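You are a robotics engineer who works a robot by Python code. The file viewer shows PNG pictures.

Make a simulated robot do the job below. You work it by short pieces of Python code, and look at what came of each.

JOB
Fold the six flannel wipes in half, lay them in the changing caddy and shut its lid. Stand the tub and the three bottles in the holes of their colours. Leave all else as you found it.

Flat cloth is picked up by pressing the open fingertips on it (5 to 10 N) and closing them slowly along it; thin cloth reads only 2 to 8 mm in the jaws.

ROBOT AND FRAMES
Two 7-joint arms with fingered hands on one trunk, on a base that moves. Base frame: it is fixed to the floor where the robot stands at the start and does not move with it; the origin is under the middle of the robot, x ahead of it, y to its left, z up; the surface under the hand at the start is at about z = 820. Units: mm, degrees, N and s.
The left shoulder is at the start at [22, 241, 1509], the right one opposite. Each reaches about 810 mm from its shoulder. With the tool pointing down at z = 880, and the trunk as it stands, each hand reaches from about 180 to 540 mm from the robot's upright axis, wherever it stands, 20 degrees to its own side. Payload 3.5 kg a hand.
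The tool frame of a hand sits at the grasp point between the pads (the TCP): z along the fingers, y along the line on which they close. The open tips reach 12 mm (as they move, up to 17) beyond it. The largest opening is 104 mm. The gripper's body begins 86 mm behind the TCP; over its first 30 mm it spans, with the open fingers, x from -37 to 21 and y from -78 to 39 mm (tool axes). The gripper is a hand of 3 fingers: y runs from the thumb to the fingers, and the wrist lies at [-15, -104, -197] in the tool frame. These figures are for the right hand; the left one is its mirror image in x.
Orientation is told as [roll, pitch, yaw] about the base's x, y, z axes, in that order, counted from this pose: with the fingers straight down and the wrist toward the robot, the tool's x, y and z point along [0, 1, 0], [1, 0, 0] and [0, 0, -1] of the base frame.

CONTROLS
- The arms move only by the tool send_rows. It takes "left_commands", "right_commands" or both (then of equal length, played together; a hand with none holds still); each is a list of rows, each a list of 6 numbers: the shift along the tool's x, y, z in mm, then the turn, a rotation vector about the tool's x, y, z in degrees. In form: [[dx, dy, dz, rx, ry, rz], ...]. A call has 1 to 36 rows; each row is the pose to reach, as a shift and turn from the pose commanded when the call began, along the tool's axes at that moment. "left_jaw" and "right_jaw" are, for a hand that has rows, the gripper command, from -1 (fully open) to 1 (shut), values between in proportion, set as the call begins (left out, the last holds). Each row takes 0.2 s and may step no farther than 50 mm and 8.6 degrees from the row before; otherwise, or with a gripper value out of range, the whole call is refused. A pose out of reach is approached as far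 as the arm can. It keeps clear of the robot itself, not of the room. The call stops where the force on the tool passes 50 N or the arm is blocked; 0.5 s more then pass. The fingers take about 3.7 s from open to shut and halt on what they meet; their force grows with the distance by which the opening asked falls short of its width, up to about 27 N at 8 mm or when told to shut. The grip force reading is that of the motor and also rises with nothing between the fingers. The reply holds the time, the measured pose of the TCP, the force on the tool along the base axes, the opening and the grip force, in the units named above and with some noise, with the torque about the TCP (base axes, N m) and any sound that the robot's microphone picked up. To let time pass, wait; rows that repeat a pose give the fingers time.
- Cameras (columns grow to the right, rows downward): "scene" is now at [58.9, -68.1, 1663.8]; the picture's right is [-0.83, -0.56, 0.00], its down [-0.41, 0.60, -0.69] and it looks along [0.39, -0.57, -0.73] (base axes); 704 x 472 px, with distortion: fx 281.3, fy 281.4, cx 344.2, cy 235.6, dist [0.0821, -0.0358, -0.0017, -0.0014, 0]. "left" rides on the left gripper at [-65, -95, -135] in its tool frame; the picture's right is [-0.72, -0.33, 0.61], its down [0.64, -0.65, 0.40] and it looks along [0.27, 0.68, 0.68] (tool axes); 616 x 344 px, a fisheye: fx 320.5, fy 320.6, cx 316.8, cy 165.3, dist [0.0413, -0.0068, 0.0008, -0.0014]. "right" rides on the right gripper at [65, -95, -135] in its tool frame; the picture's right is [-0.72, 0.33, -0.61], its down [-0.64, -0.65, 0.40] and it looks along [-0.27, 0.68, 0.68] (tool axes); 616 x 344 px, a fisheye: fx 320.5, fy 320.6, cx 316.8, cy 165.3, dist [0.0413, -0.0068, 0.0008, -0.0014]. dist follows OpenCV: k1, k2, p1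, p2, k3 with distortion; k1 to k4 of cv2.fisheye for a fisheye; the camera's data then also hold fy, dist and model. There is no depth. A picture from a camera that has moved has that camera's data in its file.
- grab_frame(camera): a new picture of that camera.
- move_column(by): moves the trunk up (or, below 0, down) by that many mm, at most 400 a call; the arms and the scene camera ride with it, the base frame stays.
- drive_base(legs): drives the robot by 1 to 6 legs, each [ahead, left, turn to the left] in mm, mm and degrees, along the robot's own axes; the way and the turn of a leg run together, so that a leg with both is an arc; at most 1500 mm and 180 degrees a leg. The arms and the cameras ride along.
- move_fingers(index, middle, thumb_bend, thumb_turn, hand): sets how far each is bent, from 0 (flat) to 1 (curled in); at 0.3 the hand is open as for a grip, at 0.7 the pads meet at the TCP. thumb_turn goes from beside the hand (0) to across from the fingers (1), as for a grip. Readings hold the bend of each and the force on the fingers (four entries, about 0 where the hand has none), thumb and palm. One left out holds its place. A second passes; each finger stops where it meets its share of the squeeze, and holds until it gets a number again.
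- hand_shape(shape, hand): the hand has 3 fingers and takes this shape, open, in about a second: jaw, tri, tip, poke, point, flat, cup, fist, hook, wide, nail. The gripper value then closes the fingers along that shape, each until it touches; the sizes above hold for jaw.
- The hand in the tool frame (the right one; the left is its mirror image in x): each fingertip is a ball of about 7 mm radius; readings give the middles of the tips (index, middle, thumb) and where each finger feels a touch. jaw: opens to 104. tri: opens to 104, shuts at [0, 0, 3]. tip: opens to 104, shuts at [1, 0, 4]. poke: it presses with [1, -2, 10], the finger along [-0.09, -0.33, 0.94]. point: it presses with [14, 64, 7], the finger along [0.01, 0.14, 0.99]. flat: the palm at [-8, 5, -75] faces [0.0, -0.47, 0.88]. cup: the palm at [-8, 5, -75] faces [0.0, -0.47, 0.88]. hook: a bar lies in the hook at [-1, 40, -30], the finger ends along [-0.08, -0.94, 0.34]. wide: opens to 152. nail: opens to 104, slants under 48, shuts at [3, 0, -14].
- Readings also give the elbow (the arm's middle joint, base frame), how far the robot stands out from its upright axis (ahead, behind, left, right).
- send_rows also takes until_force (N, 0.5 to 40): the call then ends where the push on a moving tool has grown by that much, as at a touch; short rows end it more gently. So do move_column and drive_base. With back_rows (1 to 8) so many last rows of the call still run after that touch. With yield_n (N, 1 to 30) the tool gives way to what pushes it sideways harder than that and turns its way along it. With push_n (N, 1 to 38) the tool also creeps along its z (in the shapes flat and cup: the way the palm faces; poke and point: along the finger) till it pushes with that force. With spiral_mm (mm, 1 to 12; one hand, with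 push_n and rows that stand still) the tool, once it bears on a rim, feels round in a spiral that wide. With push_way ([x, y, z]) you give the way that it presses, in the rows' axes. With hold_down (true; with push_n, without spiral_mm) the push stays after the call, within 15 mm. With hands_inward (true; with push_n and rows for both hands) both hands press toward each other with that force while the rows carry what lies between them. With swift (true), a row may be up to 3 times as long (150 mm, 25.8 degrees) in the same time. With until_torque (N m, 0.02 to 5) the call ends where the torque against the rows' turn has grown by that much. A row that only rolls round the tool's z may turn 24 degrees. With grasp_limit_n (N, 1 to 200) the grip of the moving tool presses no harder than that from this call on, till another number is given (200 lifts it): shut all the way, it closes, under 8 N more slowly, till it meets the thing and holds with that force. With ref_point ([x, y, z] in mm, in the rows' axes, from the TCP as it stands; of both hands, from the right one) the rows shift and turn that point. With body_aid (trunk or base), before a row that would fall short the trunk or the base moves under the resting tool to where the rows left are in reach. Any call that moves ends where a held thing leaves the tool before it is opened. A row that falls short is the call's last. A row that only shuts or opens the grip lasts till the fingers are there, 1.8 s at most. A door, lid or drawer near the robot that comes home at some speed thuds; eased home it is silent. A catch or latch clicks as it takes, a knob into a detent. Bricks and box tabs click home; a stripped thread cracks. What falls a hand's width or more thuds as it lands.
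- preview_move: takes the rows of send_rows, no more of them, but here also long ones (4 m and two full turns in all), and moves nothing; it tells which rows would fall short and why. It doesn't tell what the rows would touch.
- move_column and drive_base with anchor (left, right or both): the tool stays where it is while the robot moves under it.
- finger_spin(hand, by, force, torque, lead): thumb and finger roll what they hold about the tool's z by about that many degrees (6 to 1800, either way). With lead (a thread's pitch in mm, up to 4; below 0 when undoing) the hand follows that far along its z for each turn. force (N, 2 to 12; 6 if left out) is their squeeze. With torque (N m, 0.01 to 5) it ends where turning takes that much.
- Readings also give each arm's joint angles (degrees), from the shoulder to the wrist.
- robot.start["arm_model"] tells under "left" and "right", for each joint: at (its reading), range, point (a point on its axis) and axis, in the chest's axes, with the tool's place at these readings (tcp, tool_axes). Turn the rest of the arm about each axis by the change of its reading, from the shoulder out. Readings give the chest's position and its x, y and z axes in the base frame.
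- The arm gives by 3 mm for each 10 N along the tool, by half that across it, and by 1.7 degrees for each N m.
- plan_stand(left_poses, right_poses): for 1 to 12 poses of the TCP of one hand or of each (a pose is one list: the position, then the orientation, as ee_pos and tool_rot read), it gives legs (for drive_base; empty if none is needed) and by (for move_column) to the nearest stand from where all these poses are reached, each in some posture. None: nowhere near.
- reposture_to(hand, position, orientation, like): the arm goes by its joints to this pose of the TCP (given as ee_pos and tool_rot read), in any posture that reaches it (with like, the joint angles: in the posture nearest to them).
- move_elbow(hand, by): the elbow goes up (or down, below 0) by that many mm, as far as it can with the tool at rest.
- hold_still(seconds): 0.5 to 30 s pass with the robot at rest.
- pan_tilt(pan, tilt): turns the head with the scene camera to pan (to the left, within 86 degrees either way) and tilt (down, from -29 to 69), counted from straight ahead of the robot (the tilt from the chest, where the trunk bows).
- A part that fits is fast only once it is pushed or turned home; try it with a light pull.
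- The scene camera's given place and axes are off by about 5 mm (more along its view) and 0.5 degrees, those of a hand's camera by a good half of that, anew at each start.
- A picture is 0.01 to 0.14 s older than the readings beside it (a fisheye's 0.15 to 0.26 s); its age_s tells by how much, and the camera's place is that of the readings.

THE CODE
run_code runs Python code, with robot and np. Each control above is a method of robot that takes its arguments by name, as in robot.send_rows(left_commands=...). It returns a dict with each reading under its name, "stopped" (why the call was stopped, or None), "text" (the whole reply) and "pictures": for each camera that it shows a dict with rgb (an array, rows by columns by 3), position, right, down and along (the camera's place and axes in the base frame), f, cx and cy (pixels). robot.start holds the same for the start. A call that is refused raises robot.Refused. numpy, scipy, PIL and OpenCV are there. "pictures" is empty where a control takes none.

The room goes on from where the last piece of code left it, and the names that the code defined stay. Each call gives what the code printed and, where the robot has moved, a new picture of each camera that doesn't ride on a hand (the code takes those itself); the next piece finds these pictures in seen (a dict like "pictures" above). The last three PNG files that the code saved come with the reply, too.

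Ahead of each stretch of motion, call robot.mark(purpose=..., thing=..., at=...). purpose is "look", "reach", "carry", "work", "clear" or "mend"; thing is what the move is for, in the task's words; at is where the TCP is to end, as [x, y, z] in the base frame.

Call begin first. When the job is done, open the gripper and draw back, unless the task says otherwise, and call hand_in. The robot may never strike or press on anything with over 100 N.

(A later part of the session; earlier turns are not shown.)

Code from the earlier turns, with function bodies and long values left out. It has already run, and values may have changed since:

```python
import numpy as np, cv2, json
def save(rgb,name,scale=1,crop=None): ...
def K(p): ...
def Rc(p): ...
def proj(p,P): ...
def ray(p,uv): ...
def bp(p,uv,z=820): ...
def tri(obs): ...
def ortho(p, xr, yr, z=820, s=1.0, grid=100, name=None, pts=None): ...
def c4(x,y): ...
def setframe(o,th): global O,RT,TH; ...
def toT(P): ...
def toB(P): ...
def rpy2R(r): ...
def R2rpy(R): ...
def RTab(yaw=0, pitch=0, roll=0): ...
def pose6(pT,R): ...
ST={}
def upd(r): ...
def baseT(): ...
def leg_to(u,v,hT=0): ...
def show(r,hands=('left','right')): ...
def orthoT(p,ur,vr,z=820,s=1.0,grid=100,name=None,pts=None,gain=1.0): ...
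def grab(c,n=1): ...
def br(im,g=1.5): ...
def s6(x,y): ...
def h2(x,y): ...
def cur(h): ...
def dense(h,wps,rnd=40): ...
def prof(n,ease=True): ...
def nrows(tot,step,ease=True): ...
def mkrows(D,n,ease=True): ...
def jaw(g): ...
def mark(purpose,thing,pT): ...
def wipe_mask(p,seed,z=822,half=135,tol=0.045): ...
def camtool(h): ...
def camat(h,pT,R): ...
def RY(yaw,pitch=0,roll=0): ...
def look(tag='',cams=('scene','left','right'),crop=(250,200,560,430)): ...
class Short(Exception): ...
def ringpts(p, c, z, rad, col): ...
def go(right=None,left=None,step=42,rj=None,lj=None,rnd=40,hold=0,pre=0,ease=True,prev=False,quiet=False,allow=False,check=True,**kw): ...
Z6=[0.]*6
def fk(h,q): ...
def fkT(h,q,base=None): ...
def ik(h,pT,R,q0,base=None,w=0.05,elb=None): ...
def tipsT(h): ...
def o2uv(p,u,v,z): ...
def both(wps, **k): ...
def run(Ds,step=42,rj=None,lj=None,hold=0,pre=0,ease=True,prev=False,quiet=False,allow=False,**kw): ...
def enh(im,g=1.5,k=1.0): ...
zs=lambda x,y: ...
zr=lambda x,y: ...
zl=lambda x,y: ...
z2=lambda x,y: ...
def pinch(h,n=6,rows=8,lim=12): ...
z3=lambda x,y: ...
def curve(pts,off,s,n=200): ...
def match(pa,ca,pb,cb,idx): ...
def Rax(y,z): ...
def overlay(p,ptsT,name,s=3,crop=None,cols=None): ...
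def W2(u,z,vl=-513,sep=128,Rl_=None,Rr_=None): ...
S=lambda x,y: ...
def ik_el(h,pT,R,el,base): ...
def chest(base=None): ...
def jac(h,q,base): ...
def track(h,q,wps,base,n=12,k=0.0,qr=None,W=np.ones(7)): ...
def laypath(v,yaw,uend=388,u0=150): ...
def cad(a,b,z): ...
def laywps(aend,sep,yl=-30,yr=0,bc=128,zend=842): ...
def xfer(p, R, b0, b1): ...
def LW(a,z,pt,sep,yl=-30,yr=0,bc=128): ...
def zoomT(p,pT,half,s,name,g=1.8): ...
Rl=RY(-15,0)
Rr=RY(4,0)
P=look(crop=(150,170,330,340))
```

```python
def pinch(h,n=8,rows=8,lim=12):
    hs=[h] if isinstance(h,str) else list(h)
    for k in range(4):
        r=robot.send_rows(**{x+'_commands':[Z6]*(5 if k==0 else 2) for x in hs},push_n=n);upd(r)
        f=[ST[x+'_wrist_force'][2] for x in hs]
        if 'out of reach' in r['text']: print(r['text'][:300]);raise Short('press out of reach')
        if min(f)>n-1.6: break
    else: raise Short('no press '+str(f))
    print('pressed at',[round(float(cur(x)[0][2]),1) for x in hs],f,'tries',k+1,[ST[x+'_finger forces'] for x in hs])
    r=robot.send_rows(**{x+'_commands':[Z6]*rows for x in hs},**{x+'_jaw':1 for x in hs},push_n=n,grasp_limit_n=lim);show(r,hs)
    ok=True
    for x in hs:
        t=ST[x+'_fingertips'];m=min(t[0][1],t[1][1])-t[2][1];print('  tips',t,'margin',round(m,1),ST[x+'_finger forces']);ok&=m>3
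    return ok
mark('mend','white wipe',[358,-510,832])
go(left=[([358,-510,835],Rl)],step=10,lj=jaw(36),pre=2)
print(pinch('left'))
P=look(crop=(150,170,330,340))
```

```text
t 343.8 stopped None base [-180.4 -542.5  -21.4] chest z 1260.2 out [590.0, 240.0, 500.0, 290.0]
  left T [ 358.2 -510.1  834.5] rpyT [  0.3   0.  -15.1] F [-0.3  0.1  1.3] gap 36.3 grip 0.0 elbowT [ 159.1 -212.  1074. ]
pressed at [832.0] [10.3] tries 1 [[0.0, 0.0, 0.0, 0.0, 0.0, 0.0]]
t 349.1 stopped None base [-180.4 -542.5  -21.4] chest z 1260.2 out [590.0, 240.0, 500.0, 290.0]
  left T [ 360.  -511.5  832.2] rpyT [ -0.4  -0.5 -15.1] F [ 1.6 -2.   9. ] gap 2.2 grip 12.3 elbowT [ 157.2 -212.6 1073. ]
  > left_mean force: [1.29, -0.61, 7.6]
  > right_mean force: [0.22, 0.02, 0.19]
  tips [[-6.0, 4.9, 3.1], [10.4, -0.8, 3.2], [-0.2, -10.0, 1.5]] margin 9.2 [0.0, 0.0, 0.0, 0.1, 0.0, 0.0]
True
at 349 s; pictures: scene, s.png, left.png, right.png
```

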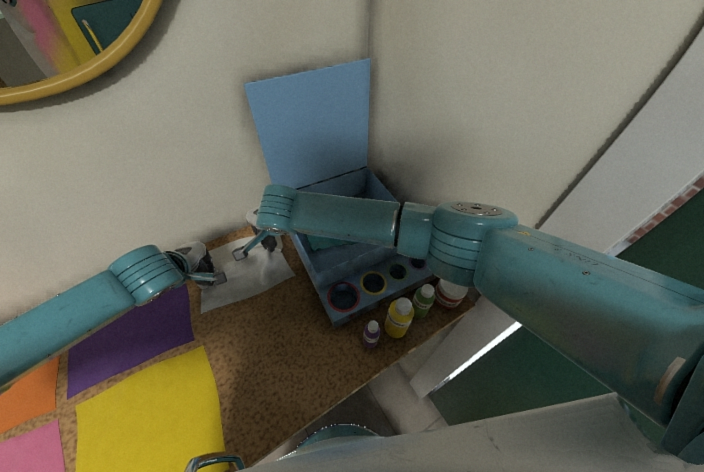

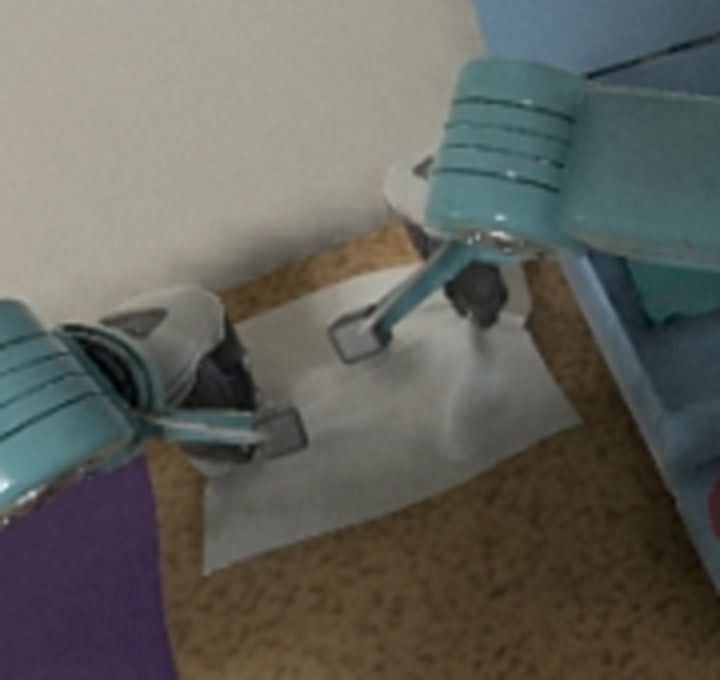

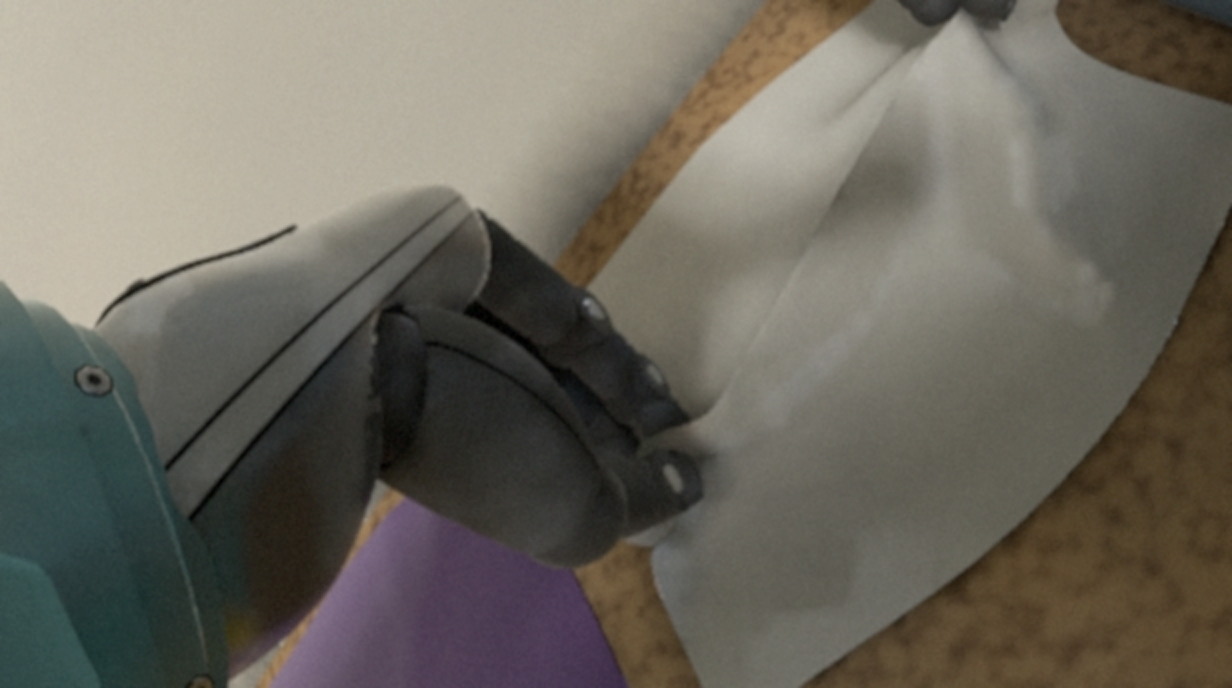

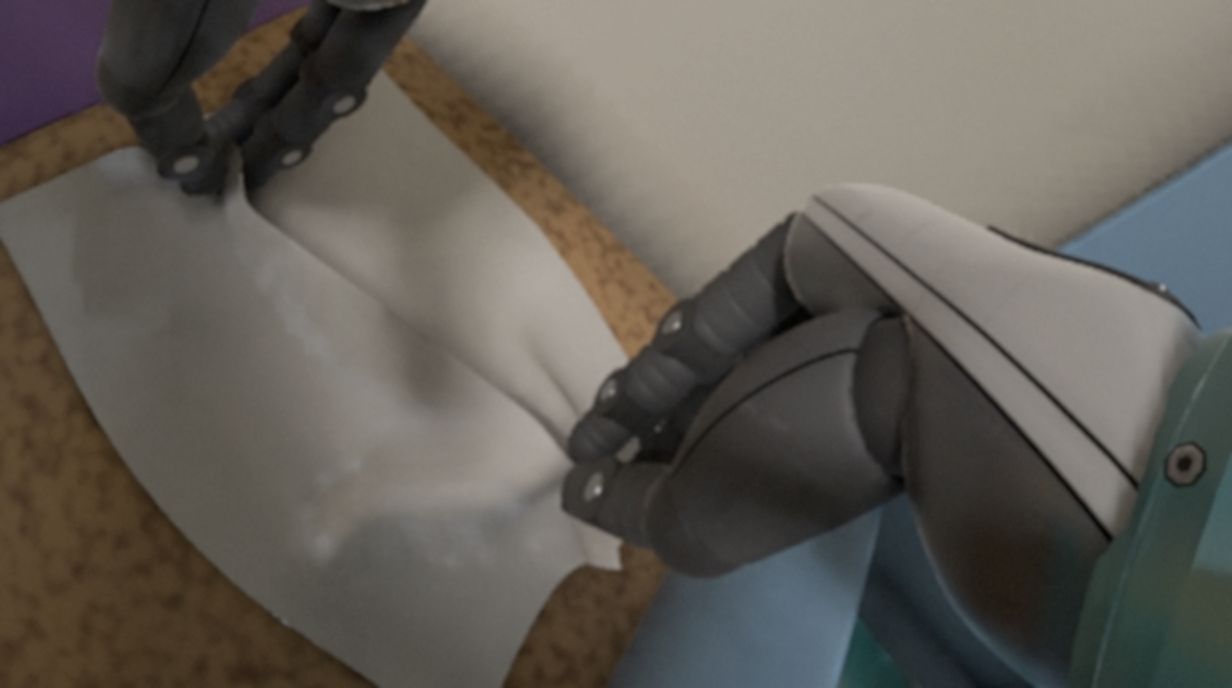

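```python
mark('work','white wipe',[300,-660,965])
both([(np.array([358,-510,872]),Rl,np.array([351,-654,880]),RY(4,0)),(np.array([345,-511,925]),RY(-16,-3),np.array([338,-655,925]),RY(3,-3)),(np.array([308,-516,965]),RY(-18,-7),np.array([300,-660,965]),RY(2,-7))],step=24)
assert min(ST['left_grip_force'],ST['right_grip_force'])>9
r=robot.move_elbow(hand='right',by=-120);show(r,['right']);print(ST['right_joint angles'])
P=look(crop=(150,150,330,320))
def elbows(wps,hs=('right','left')):
    for h in hs:
        j=2 if h=='right' else 0
        for (qq,el) in track(h,ST[h+'_joint angles'],[(x[j],x[j+1]) for x in wps],None,n=8): print(h,qq.round(),el.round())
w=[LW(-20,1020,-10,144,-21,0,bc=20),LW(-52,1012,-10,144,-22,0),LW(-50,975,-10,144,-22,0),LW(50,920,-8,144,-22,0),LW(170,848,-8,144,-22,0)]
elbows(w)
```

```text
t 351.4 stopped None base [-180.4 -542.5  -21.4] chest z 1260.2 out [540.0, 240.0, 530.0, 330.0]
  left T [ 306.7 -515.4  960.3] rpyT [  0.3  -6.2 -17.6] F [ 0.1 -0.1  0.6] gap 0.0 grip 12.4 elbowT [ 168.3 -188.1 1105. ]
  right T [ 300.3 -660.4  964.5] rpyT [ 0.1 -6.9  2. ] F [ 0.5  0.1 -0.3] gap 0.0 grip 12.1 elbowT [  15.2 -909.5 1124. ]
t 353.0 stopped None base [-180.4 -542.5  -21.4] chest z 1260.3 out [540.0, 240.0, 530.0, 300.0]
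  right T [ 300.1 -660.2  964.4] rpyT [ 0.1 -6.8  2.1] F [0.  0.2 0. ] gap 0.0 grip 11.8 elbowT [ -53.3 -765.5 1009. ]
[31.9, -11.9, -36.8, 97.6, -4.5, -83.7, 15.9]
right [  21.    7.  -20.  136.   11. -101.    8.] [-132. -846.  977.]
right [ 15.  18.   2. 136.  31. -96.  -1.] [-186. -896.  980.]
right [  9.  17.   1. 133.  29. -88.  -5.] [-211. -882.  973.]
right [ 22.  11.  -7. 106.  22. -76.  -8.] [-141. -875.  982.]
right [ 41.   3. -12.  61.  21. -52. -16.] [ -44. -866. 1030.]
left [  54.   15.  -71.  133.    7. -119.   75.] [ 186. -372. 1069.]
left [  56.   -5.  -76.  112.    4. -117.   78.] [ 153. -471. 1077.]
left [  54.   -2.  -80.  110.    1. -112.   80.] [ 149. -457. 1063.]
left [ 55.   4. -76.  94.   6. -90.  75.] [ 169. -428. 1068.]
left [ 58.   0. -74.  59.   9. -61.  69.] [ 171. -450. 1083.]
at 353 s; pictures: scene, s.png, left.png, right.png
```

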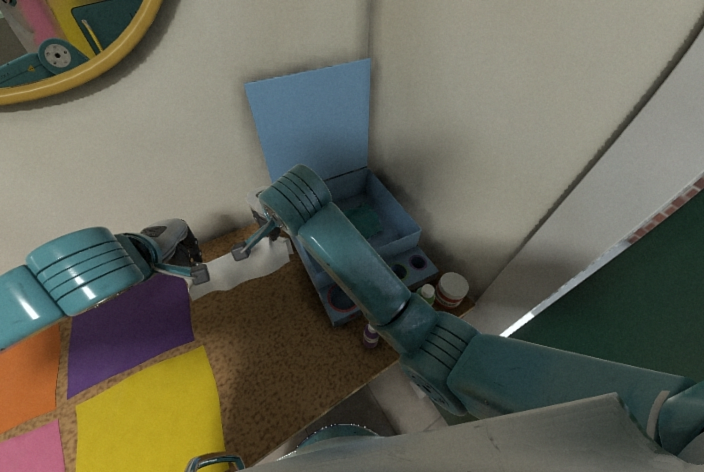

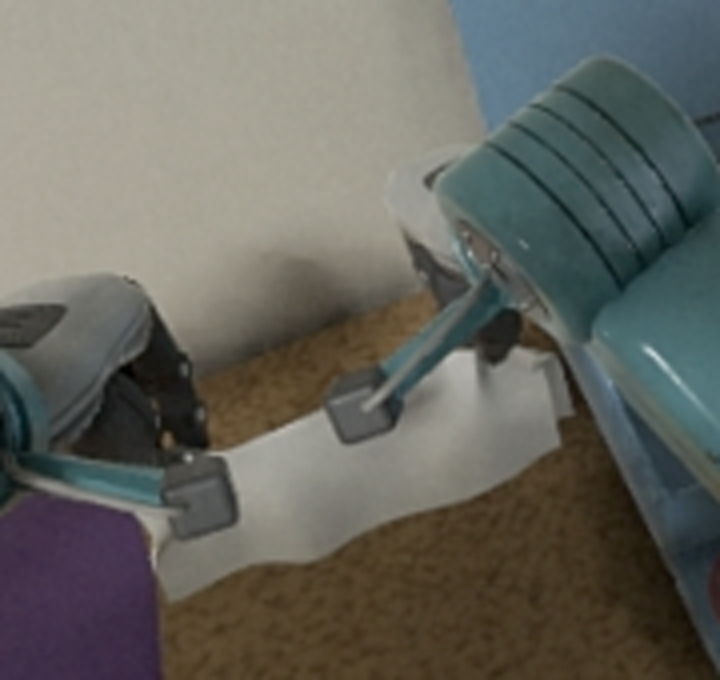

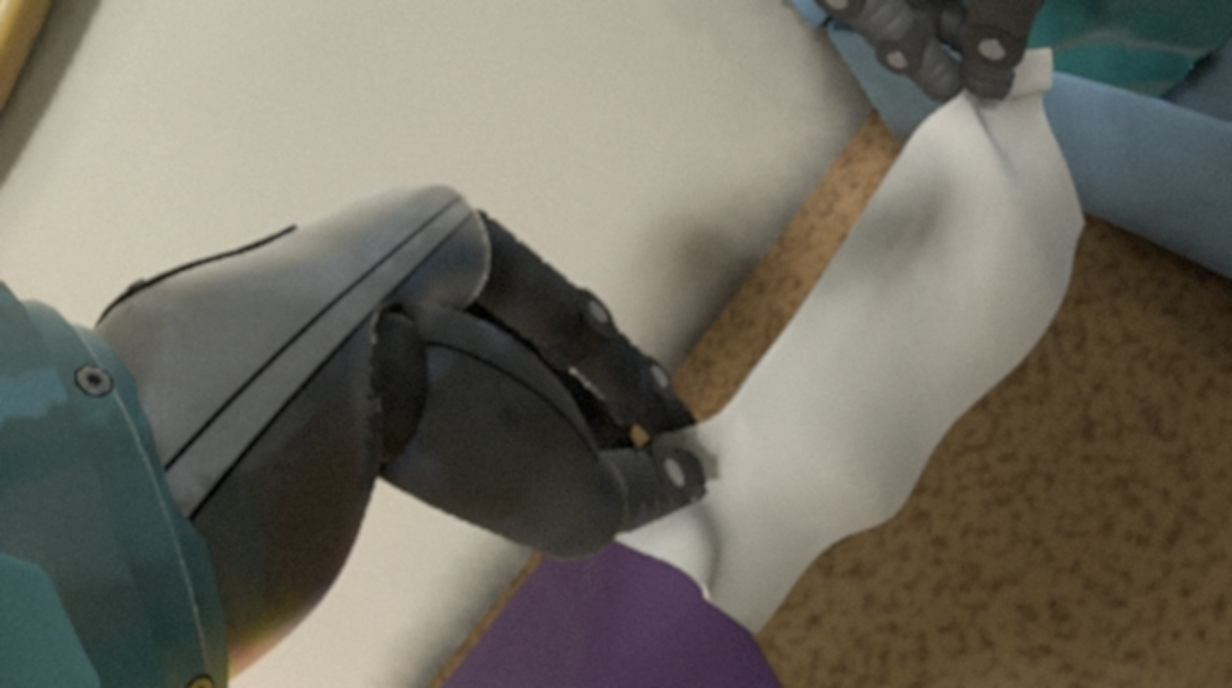

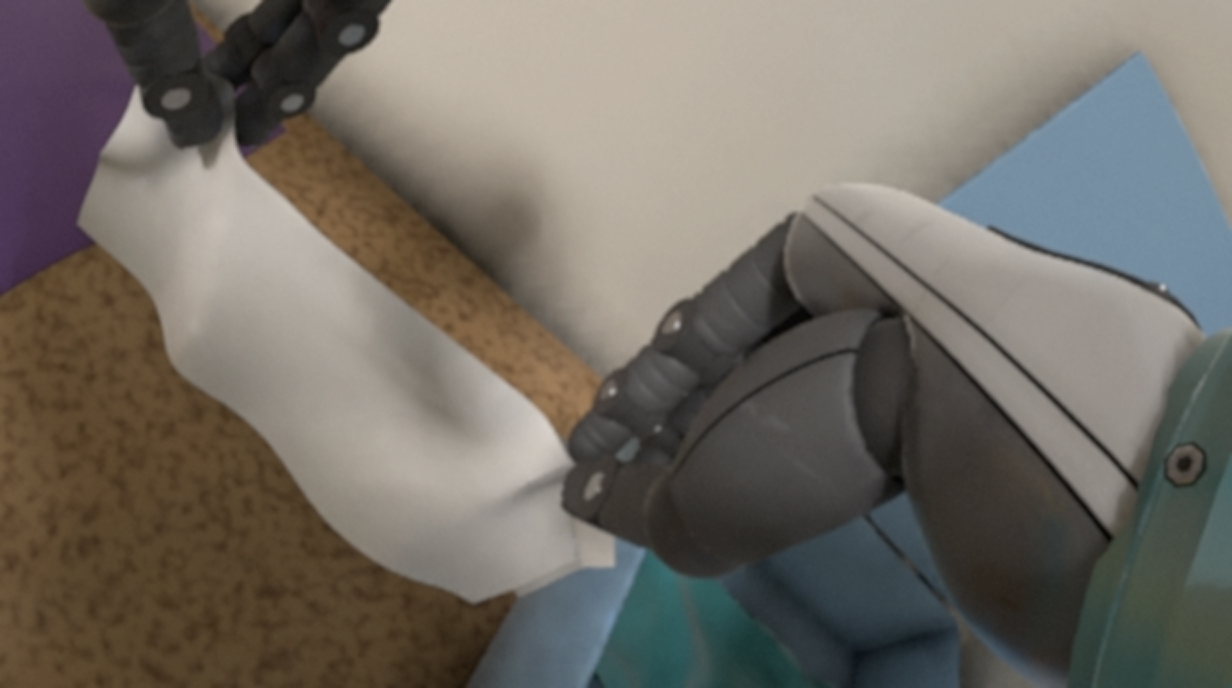

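```python
mark('carry','white wipe',cad(170,200,848))
S_=144
both([LW(65,1010,-12,S_,-20,1,bc=-70),LW(-22,1008,-14,S_,-23,0,bc=60),LW(-40,992,-14,S_,-23,0,bc=100)],step=36)
print(ST['left_joint angles'],ST['right_joint angles'])
w=[LW(-42,972,-12,S_,-23,0),LW(-5,952,-8,S_,-22,0),LW(50,920,-8,S_,-22,0),LW(88,878,-8,S_,-22,0),LW(130,856,-8,S_,-22,0),LW(172,850,-8,S_,-22,0)]
elbows(w,('right',))
P=look(crop=(230,130,470,340))
```

```text
t 355.6 stopped stopped in row 10 (right hand): the arm was blocked; the commanded pose is now the measured one base [-180.3 -542.4  -21.4] chest z 1260.4 out [480.0, 240.0, 320.0, 470.0]
  left T [ 176.9 -703.  1003.7] rpyT [ -0.2 -14.2 -22.8] F [-0.  -0.2  0. ] gap 0.0 grip 11.9 elbowT [ 167.6 -405.3 1058. ]
  right T [ 168.2 -843.3 1005.8] rpyT [  0.2 -14.2  -0. ] F [ 0.2 -0.2 -0.5] gap 0.0 grip 12.0 elbowT [-191.5 -962.1 1017. ]
time: 355.6
left_ee_pos: [369.3, -979.7, 1003.7]
left_tool_rot: [-0.2, -14.2, -40.3]
left_wrist_force: [-0.1, -0.2, 0.0]
left_moment: [0.05, 0.01, 0.02]
left_finger_gap: 0.0
left_grip_force: 11.9
left_shape: jaw
left_bend: [0.71, 0.72, 0.67, 1.0]
left_finger forces: [0.0, 0.0, 0.0, 0.1, 0.0, 0.1]
left_fingertips: [[-6.9, 3.5, 4.1], [10.7, -2.1, 2.9], [-1.9, -10.4, 2.0]]
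left_joint angles: [52.2, 7.9, -76.0, 124.2, -1.9, -114.4, 74.5]
left_elbow: [450.0, -693.0, 1058.0]
right_ee_pos: [318.8, -111
Traceback (most recent call last):
  File "code116", line 3, in <module>
    both([LW(65,1010,-12,S_,-20,1,bc=-70),LW(-22,1008,-14,S_,-23,0,bc=60),LW(-40,992,-14,S_,-23,0,bc=100)],step=36)
    ~~~~^^^^^^^^^^^^^^^^^^^^^^^^^^^^^^^^^^^^^^^^^^^^^^^^^^^^^^^^^^^^^^^^^^^^^^^^^^^^^^^^^^^^^^^^^^^^^^^^^^^^^^^^^^^
  File "code47", line 15, in both
    return run(Ds,**k)
  File "code47", line 28, in run
    print(r['text'][:500]); raise Short('move ended short')
                            ^^^^^^^^^^^^^^^^^^^^^^^^^^^^^^^
Short: move ended short
at 356 s; pictures: scene
```

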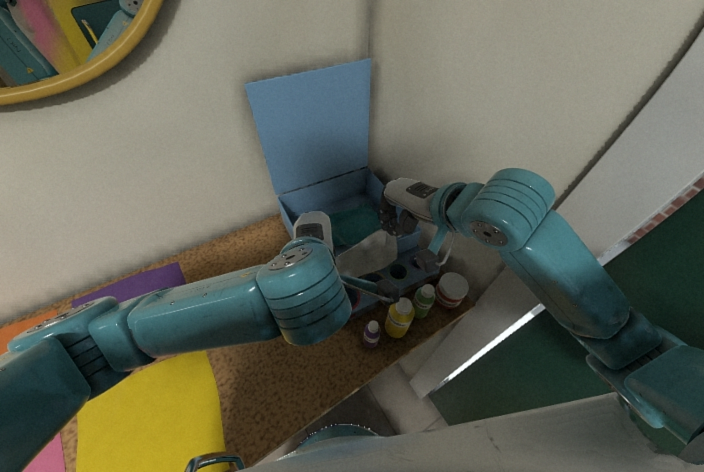

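```python
print(ST['right_joint angles'])
mark('mend','white wipe',cur('right')[0])
r=robot.move_elbow(hand='right',by=-80);show(r);print(ST['right_joint angles'])
S_=143
w=[LW(-36,970,-14,S_,-23,0,bc=128),LW(-5,950,-10,S_,-22,0),LW(50,920,-8,S_,-22,0),LW(88,878,-8,S_,-22,0),LW(130,856,-8,S_,-22,0),LW(172,850,-8,S_,-22,0)]
elbows(w)
P=look(crop=(230,130,470,340))
```

```text
[21.1, 33.2, -24.2, 136.5, 24.2, -81.5, 24.9]
t 356.9 stopped None base [-180.4 -542.5  -21.4] chest z 1260.9 out [480.0, 240.0, 320.0, 360.0]
  left T [ 176.9 -703.6 1003.5] rpyT [ -0.1 -14.2 -22.9] F [ 0.2 -0.5  0.3] gap 0.0 grip 11.7 elbowT [ 167.6 -405.3 1059. ]
  right T [ 167.2 -843.9 1005.6] rpyT [  0.3 -14.3  -0. ] F [-0.2 -0.5 -0.6] gap 0.0 grip 12.1 elbowT [-178.6 -863.7  971. ]
[13.7, 12.2, -10.3, 136.6, 18.6, -89.9, 2.9]
right [  7.  18.  -0. 131.  29. -80.  -4.] [-222. -885.  974.]
right [ 14.  17.  -5. 122.  26. -81.  -4.] [-188. -888.  977.]
right [ 22.  13.  -9. 106.  23. -75.  -6.] [-144. -884.  985.]
right [ 26.  10. -11.  92.  22. -65. -10.] [-121. -876.  990.]
right [ 33.   7. -13.  77.  21. -58. -12.] [ -84. -873. 1006.]
right [ 41.   4. -14.  61.  22. -51. -15.] [ -43. -871. 1033.]
left [  51.   -1.  -80.  109.   -5. -108.   77.] [ 145. -446. 1054.]
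left [  51.    1.  -76.  104.   -0. -102.   76.] [ 151. -438. 1056.]
left [ 52.   3. -73.  93.   3. -90.  73.] [ 161. -428. 1061.]
left [ 52.   4. -74.  82.   3. -79.  73.] [ 160. -427. 1059.]
left [ 54.   2. -73.  70.   5. -69.  71.] [ 163. -436. 1066.]
left [ 57.  -0. -71.  58.   7. -61.  67.] [ 167. -451. 1080.]
at 358 s; pictures: scene, s.png, left.png, right.png
```

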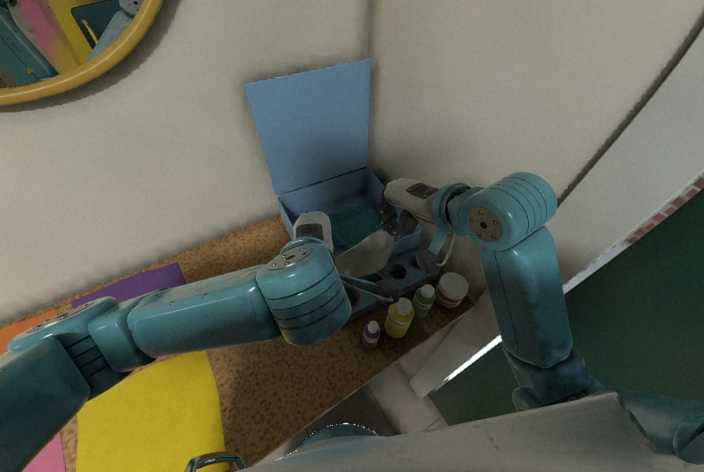

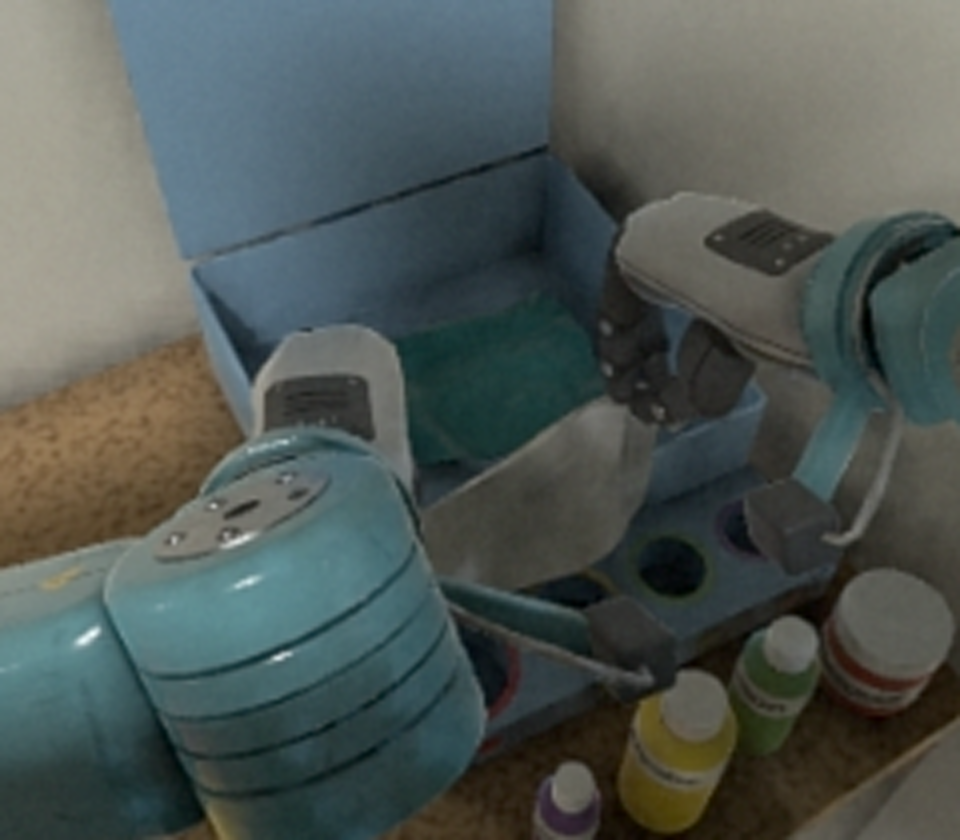

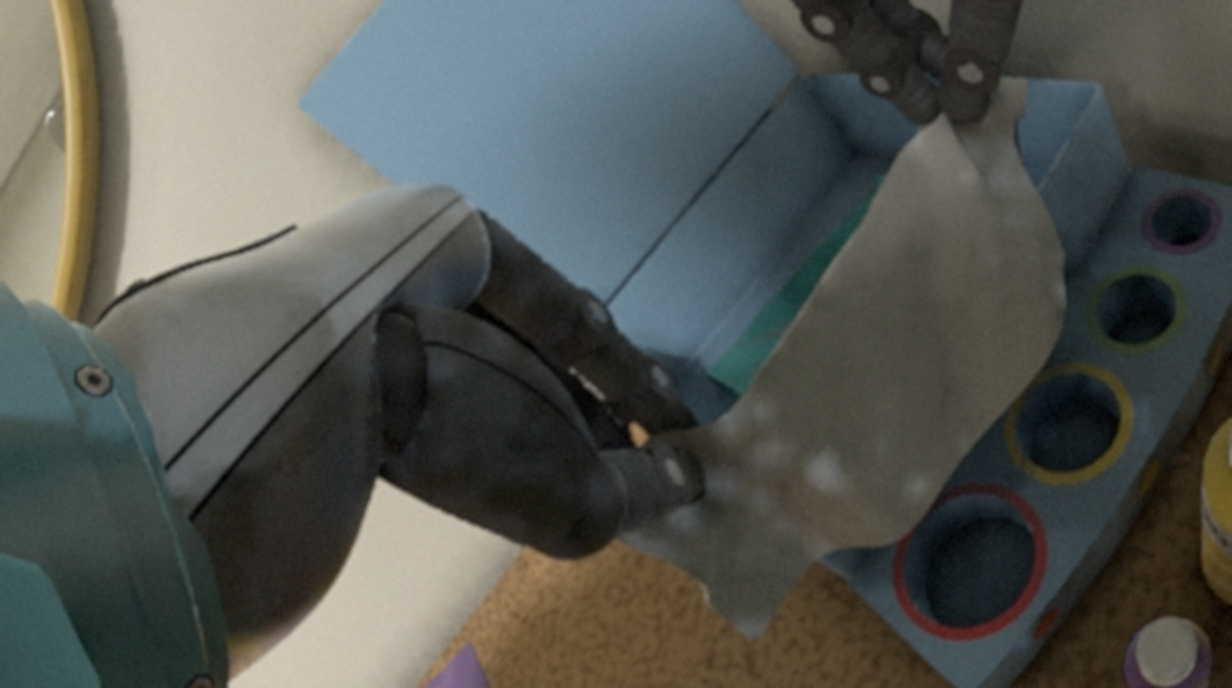

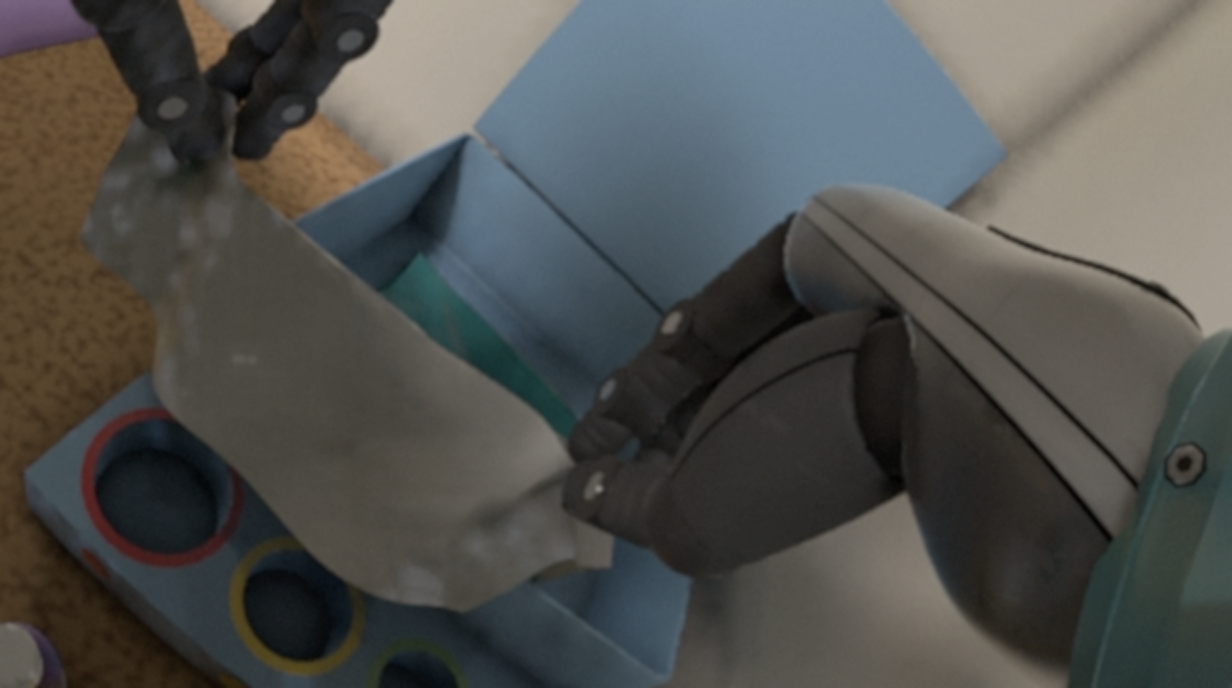

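```python
mark('carry','white wipe',cad(172,200,850))
S_=142
both([LW(-39,995,-14,S_,-23,0,bc=92)],step=16)
ev=lambda: toT(ST['right_elbow'])[1]
assert ev()>-905
both([LW(-38,966,-13,S_,-23,0,bc=126)],step=18)
P=look(crop=(230,130,470,340));print(ST['right_joint angles'])
```

```text
t 358.5 stopped None base [-180.3 -542.4  -21.4] chest z 1260.9 out [470.0, 240.0, 300.0, 380.0]
  left T [ 162.6 -725.4  994.2] rpyT [ -0.1 -14.2 -22.8] F [0.2 0.6 0.3] gap 0.0 grip 11.7 elbowT [ 156.2 -425.7 1055. ]
  right T [ 153.4 -866.8  994.7] rpyT [ -0.1 -14.   -0. ] F [-0.2  0.  -0.5] gap 0.0 grip 12.2 elbowT [-201.2 -875.   971. ]
t 359.7 stopped None base [-180.3 -542.4  -21.4] chest z 1260.3 out [480.0, 240.0, 300.0, 400.0]
  left T [ 160.9 -758.8  965.9] rpyT [  0.3 -12.8 -23.4] F [ 0.2 -0.4  0.2] gap 0.0 grip 12.1 elbowT [ 145.5 -444.8 1053. ]
  right T [ 150.8 -900.4  966.3] rpyT [ -0.  -12.9   0. ] F [ 0.1 -0.2 -0.4] gap 0.0 grip 11.9 elbowT [-221.9 -885.7  974. ]
[7.4, 18.5, -1.1, 131.3, 28.2, -80.9, -3.4]
at 360 s; pictures: scene, s.png, left.png, right.png
```

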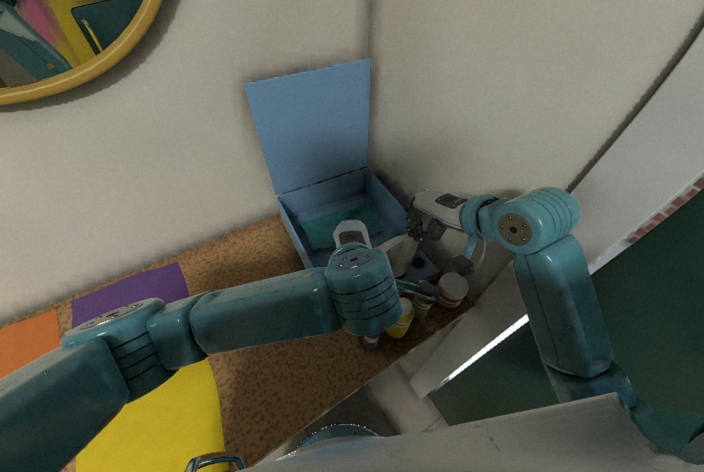

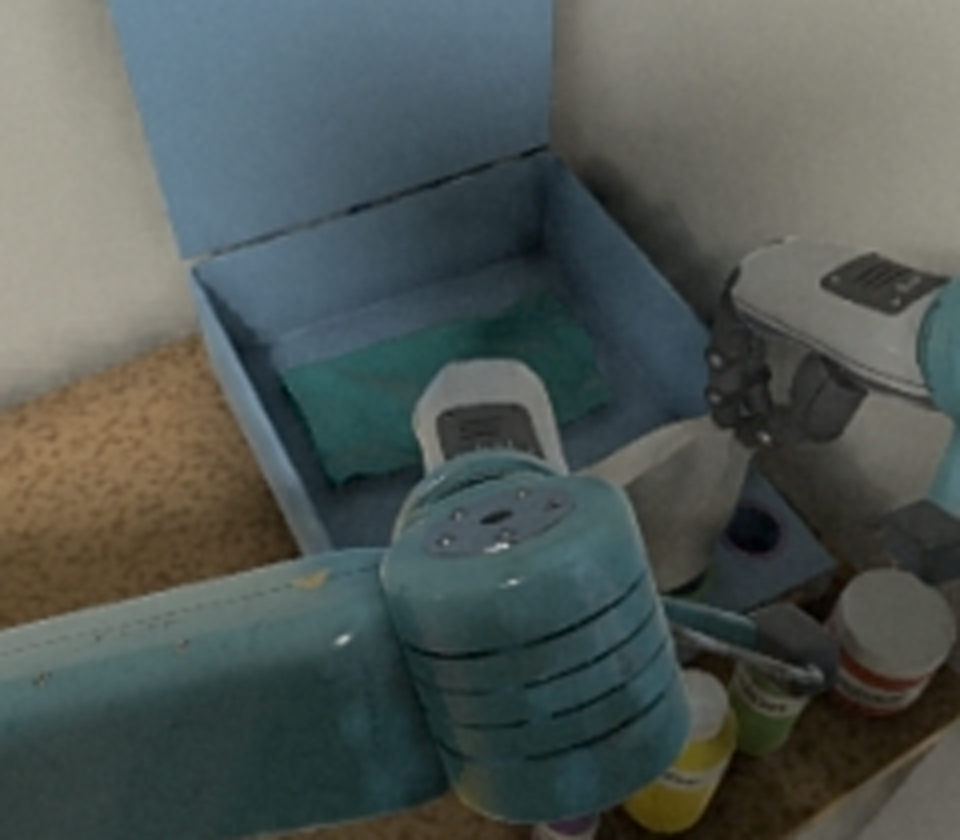

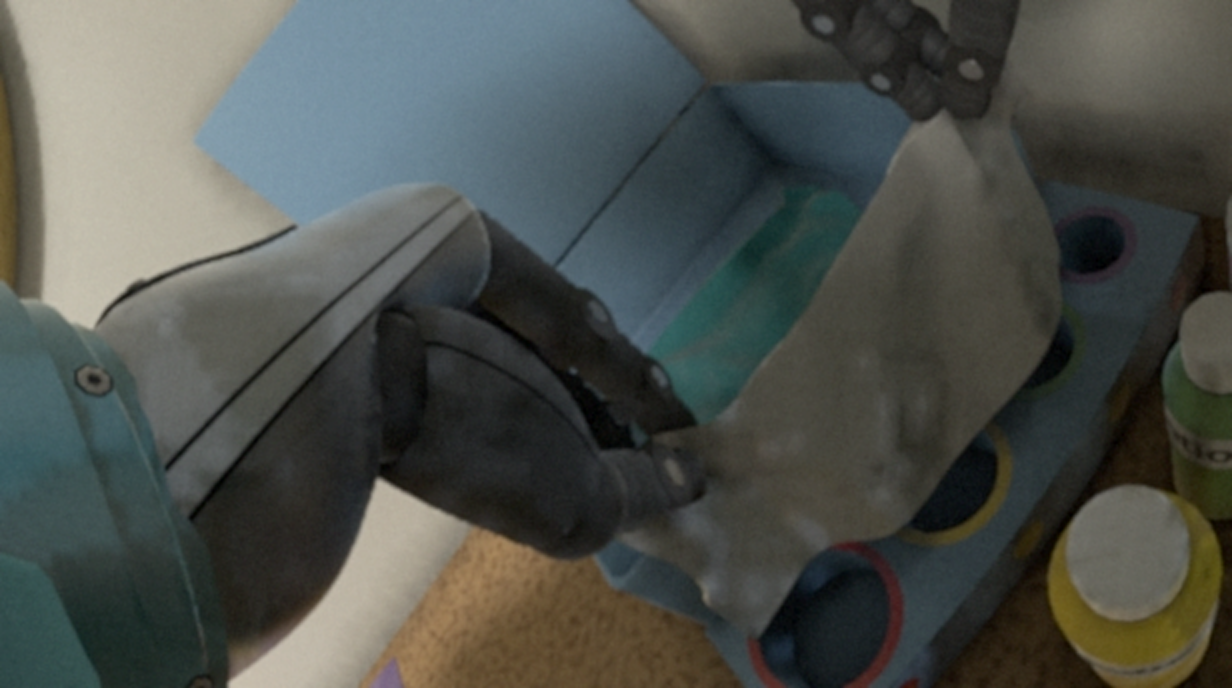

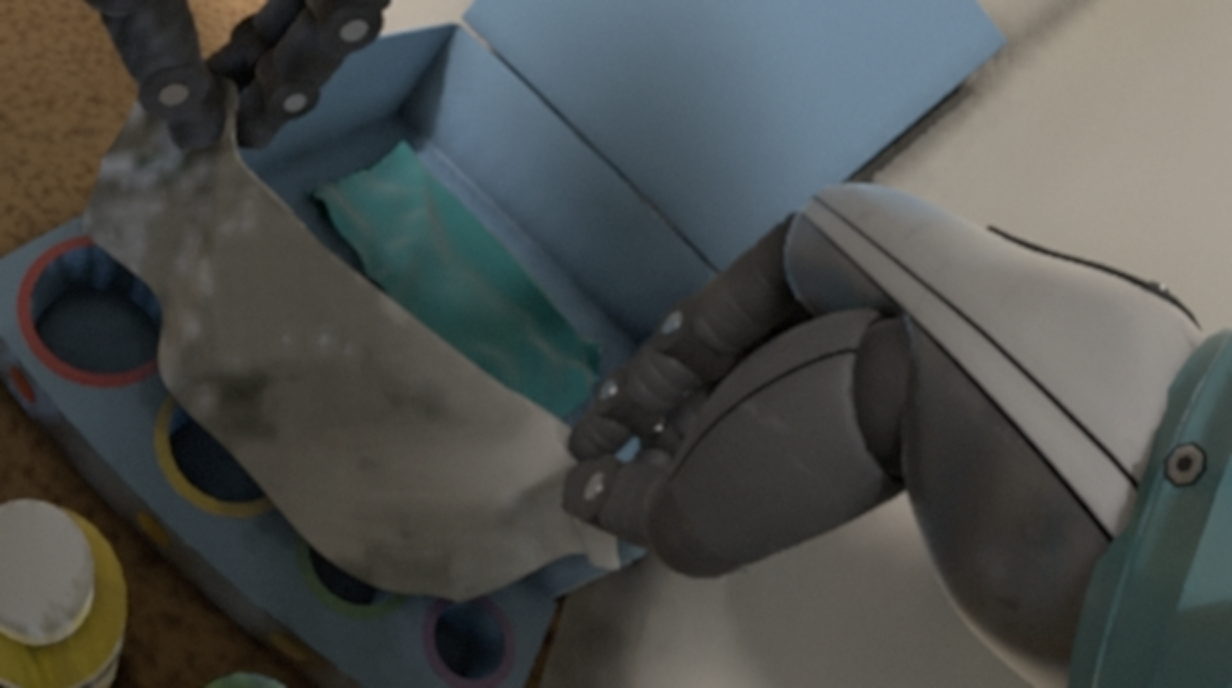

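```python
both([LW(-5,950,-10,S_,-22,0),LW(50,920,-8,S_,-22,0),LW(90,882,-8,S_,-22,0),LW(140,868,-8,S_,-22,0),LW(174,850,-8,S_,-22,0)],step=24)
P=look(crop=(230,130,470,340));print(ST['right_joint angles'])
```

```text
t 363.2 stopped None base [-180.4 -542.5  -21.4] chest z 1260.3 out [690.0, 240.0, 300.0, 360.0]
  left T [ 372.9 -775.4  850.8] rpyT [  0.1  -8.  -22. ] F [-0.5  0.4  0.8] gap 0.0 grip 12.4 elbowT [ 167.8 -452.5 1081. ]
  right T [ 362.5 -918.1  850.2] rpyT [-0.  -8.1  0.1] F [-0.2 -0.1  0.2] gap 0.0 grip 11.8 elbowT [ -46.  -901.6 1044. ]
[44.5, 11.2, -28.0, 59.8, 29.5, -47.6, -5.6]
at 363 s; pictures: scene, s.png, left.png, right.png
```

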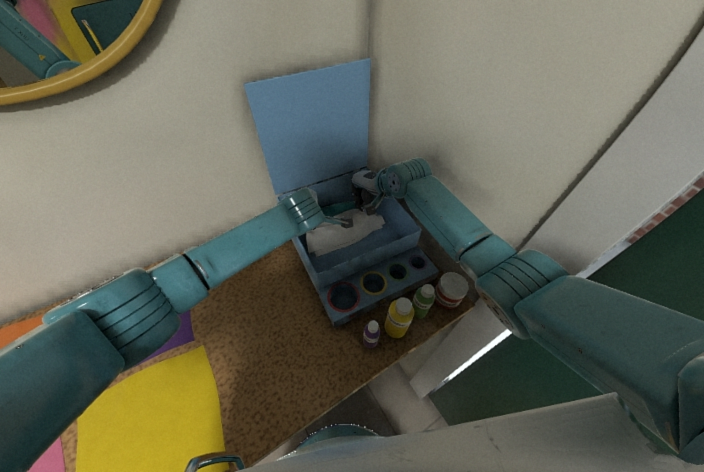

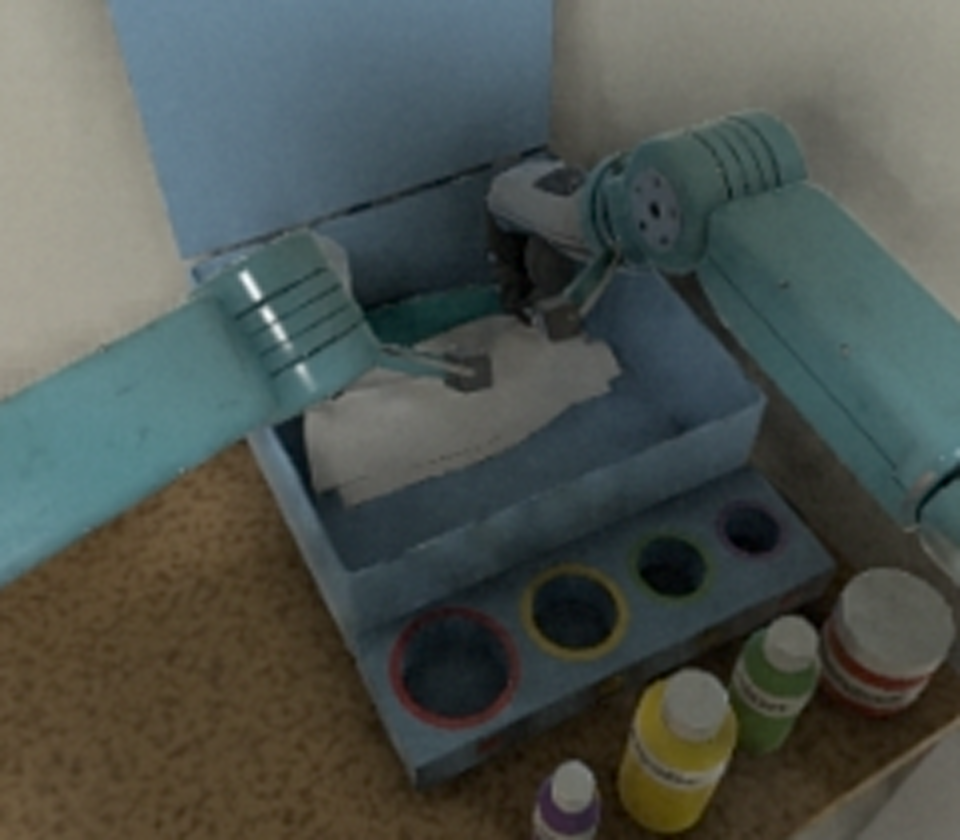

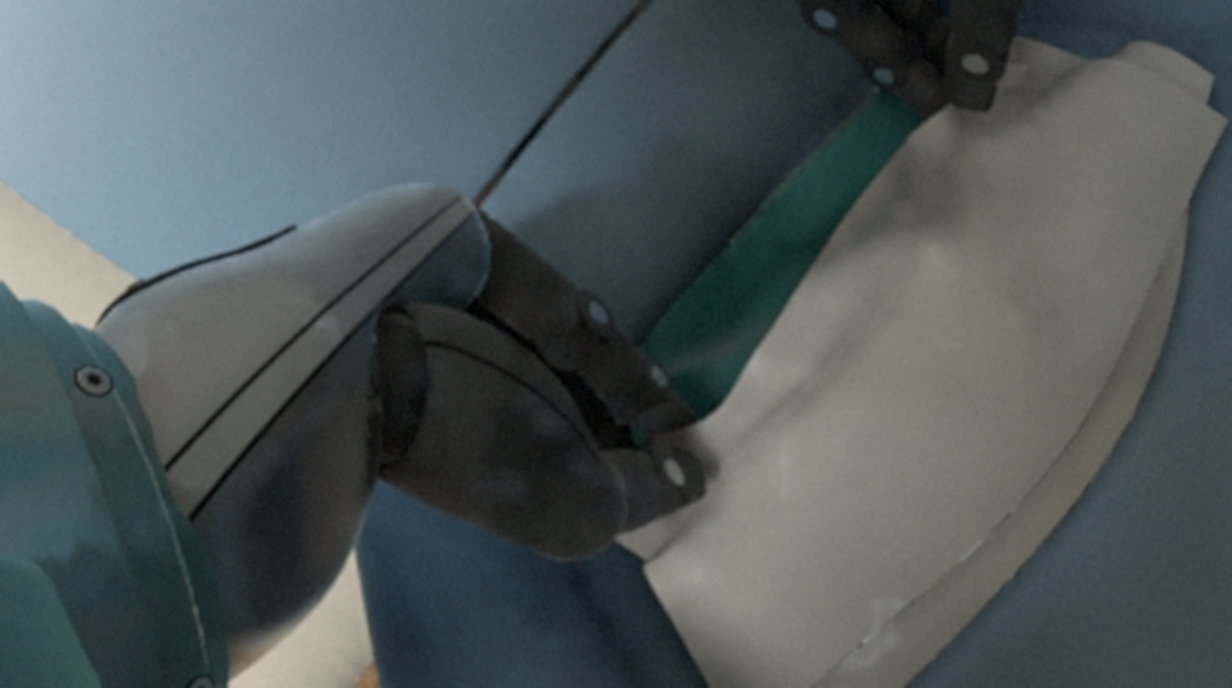

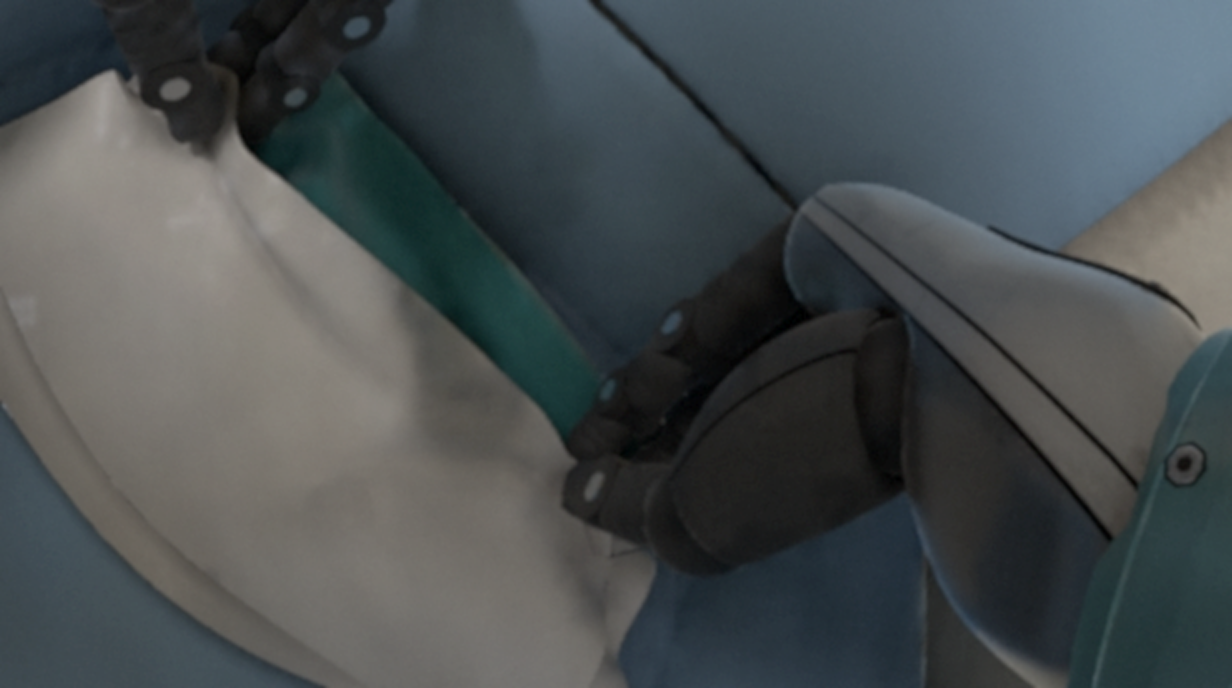

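```python
mark('clear','white wipe',cad(172,190,945))
both([LW(175,885,-8,S_+2,-22,0),LW(172,945,-8,148,-20,1,bc=116)],step=26,pre=4,lj=jaw(34),rj=jaw(34))
P={c:grab(c,3) for c in('scene','left','right')}
for c in P: orthoT(P[c],(210,450),(-990,-700),835,3,50,name=c+'_o.png',gain=1.6)
```

```text
t 366.3 stopped None base [-180.4 -542.5  -21.4] chest z 1260.5 out [700.0, 240.0, 320.0, 370.0]
  left T [ 371.7 -760.   944.6] rpyT [ -0.1  -8.3 -20. ] F [ 0.2 -0.4  0.4] gap 34.4 grip 0.1 elbowT [ 195.4 -427.  1103. ]
  right T [ 361.6 -908.7  944.9] rpyT [-0.1 -8.3  0.6] F [ 0.2 -0.  -0.4] gap 33.6 grip 0.1 elbowT [ -41.2 -916.8 1058. ]
at 366 s; pictures: scene, scene_o.png, left_o.png, right_o.png
```

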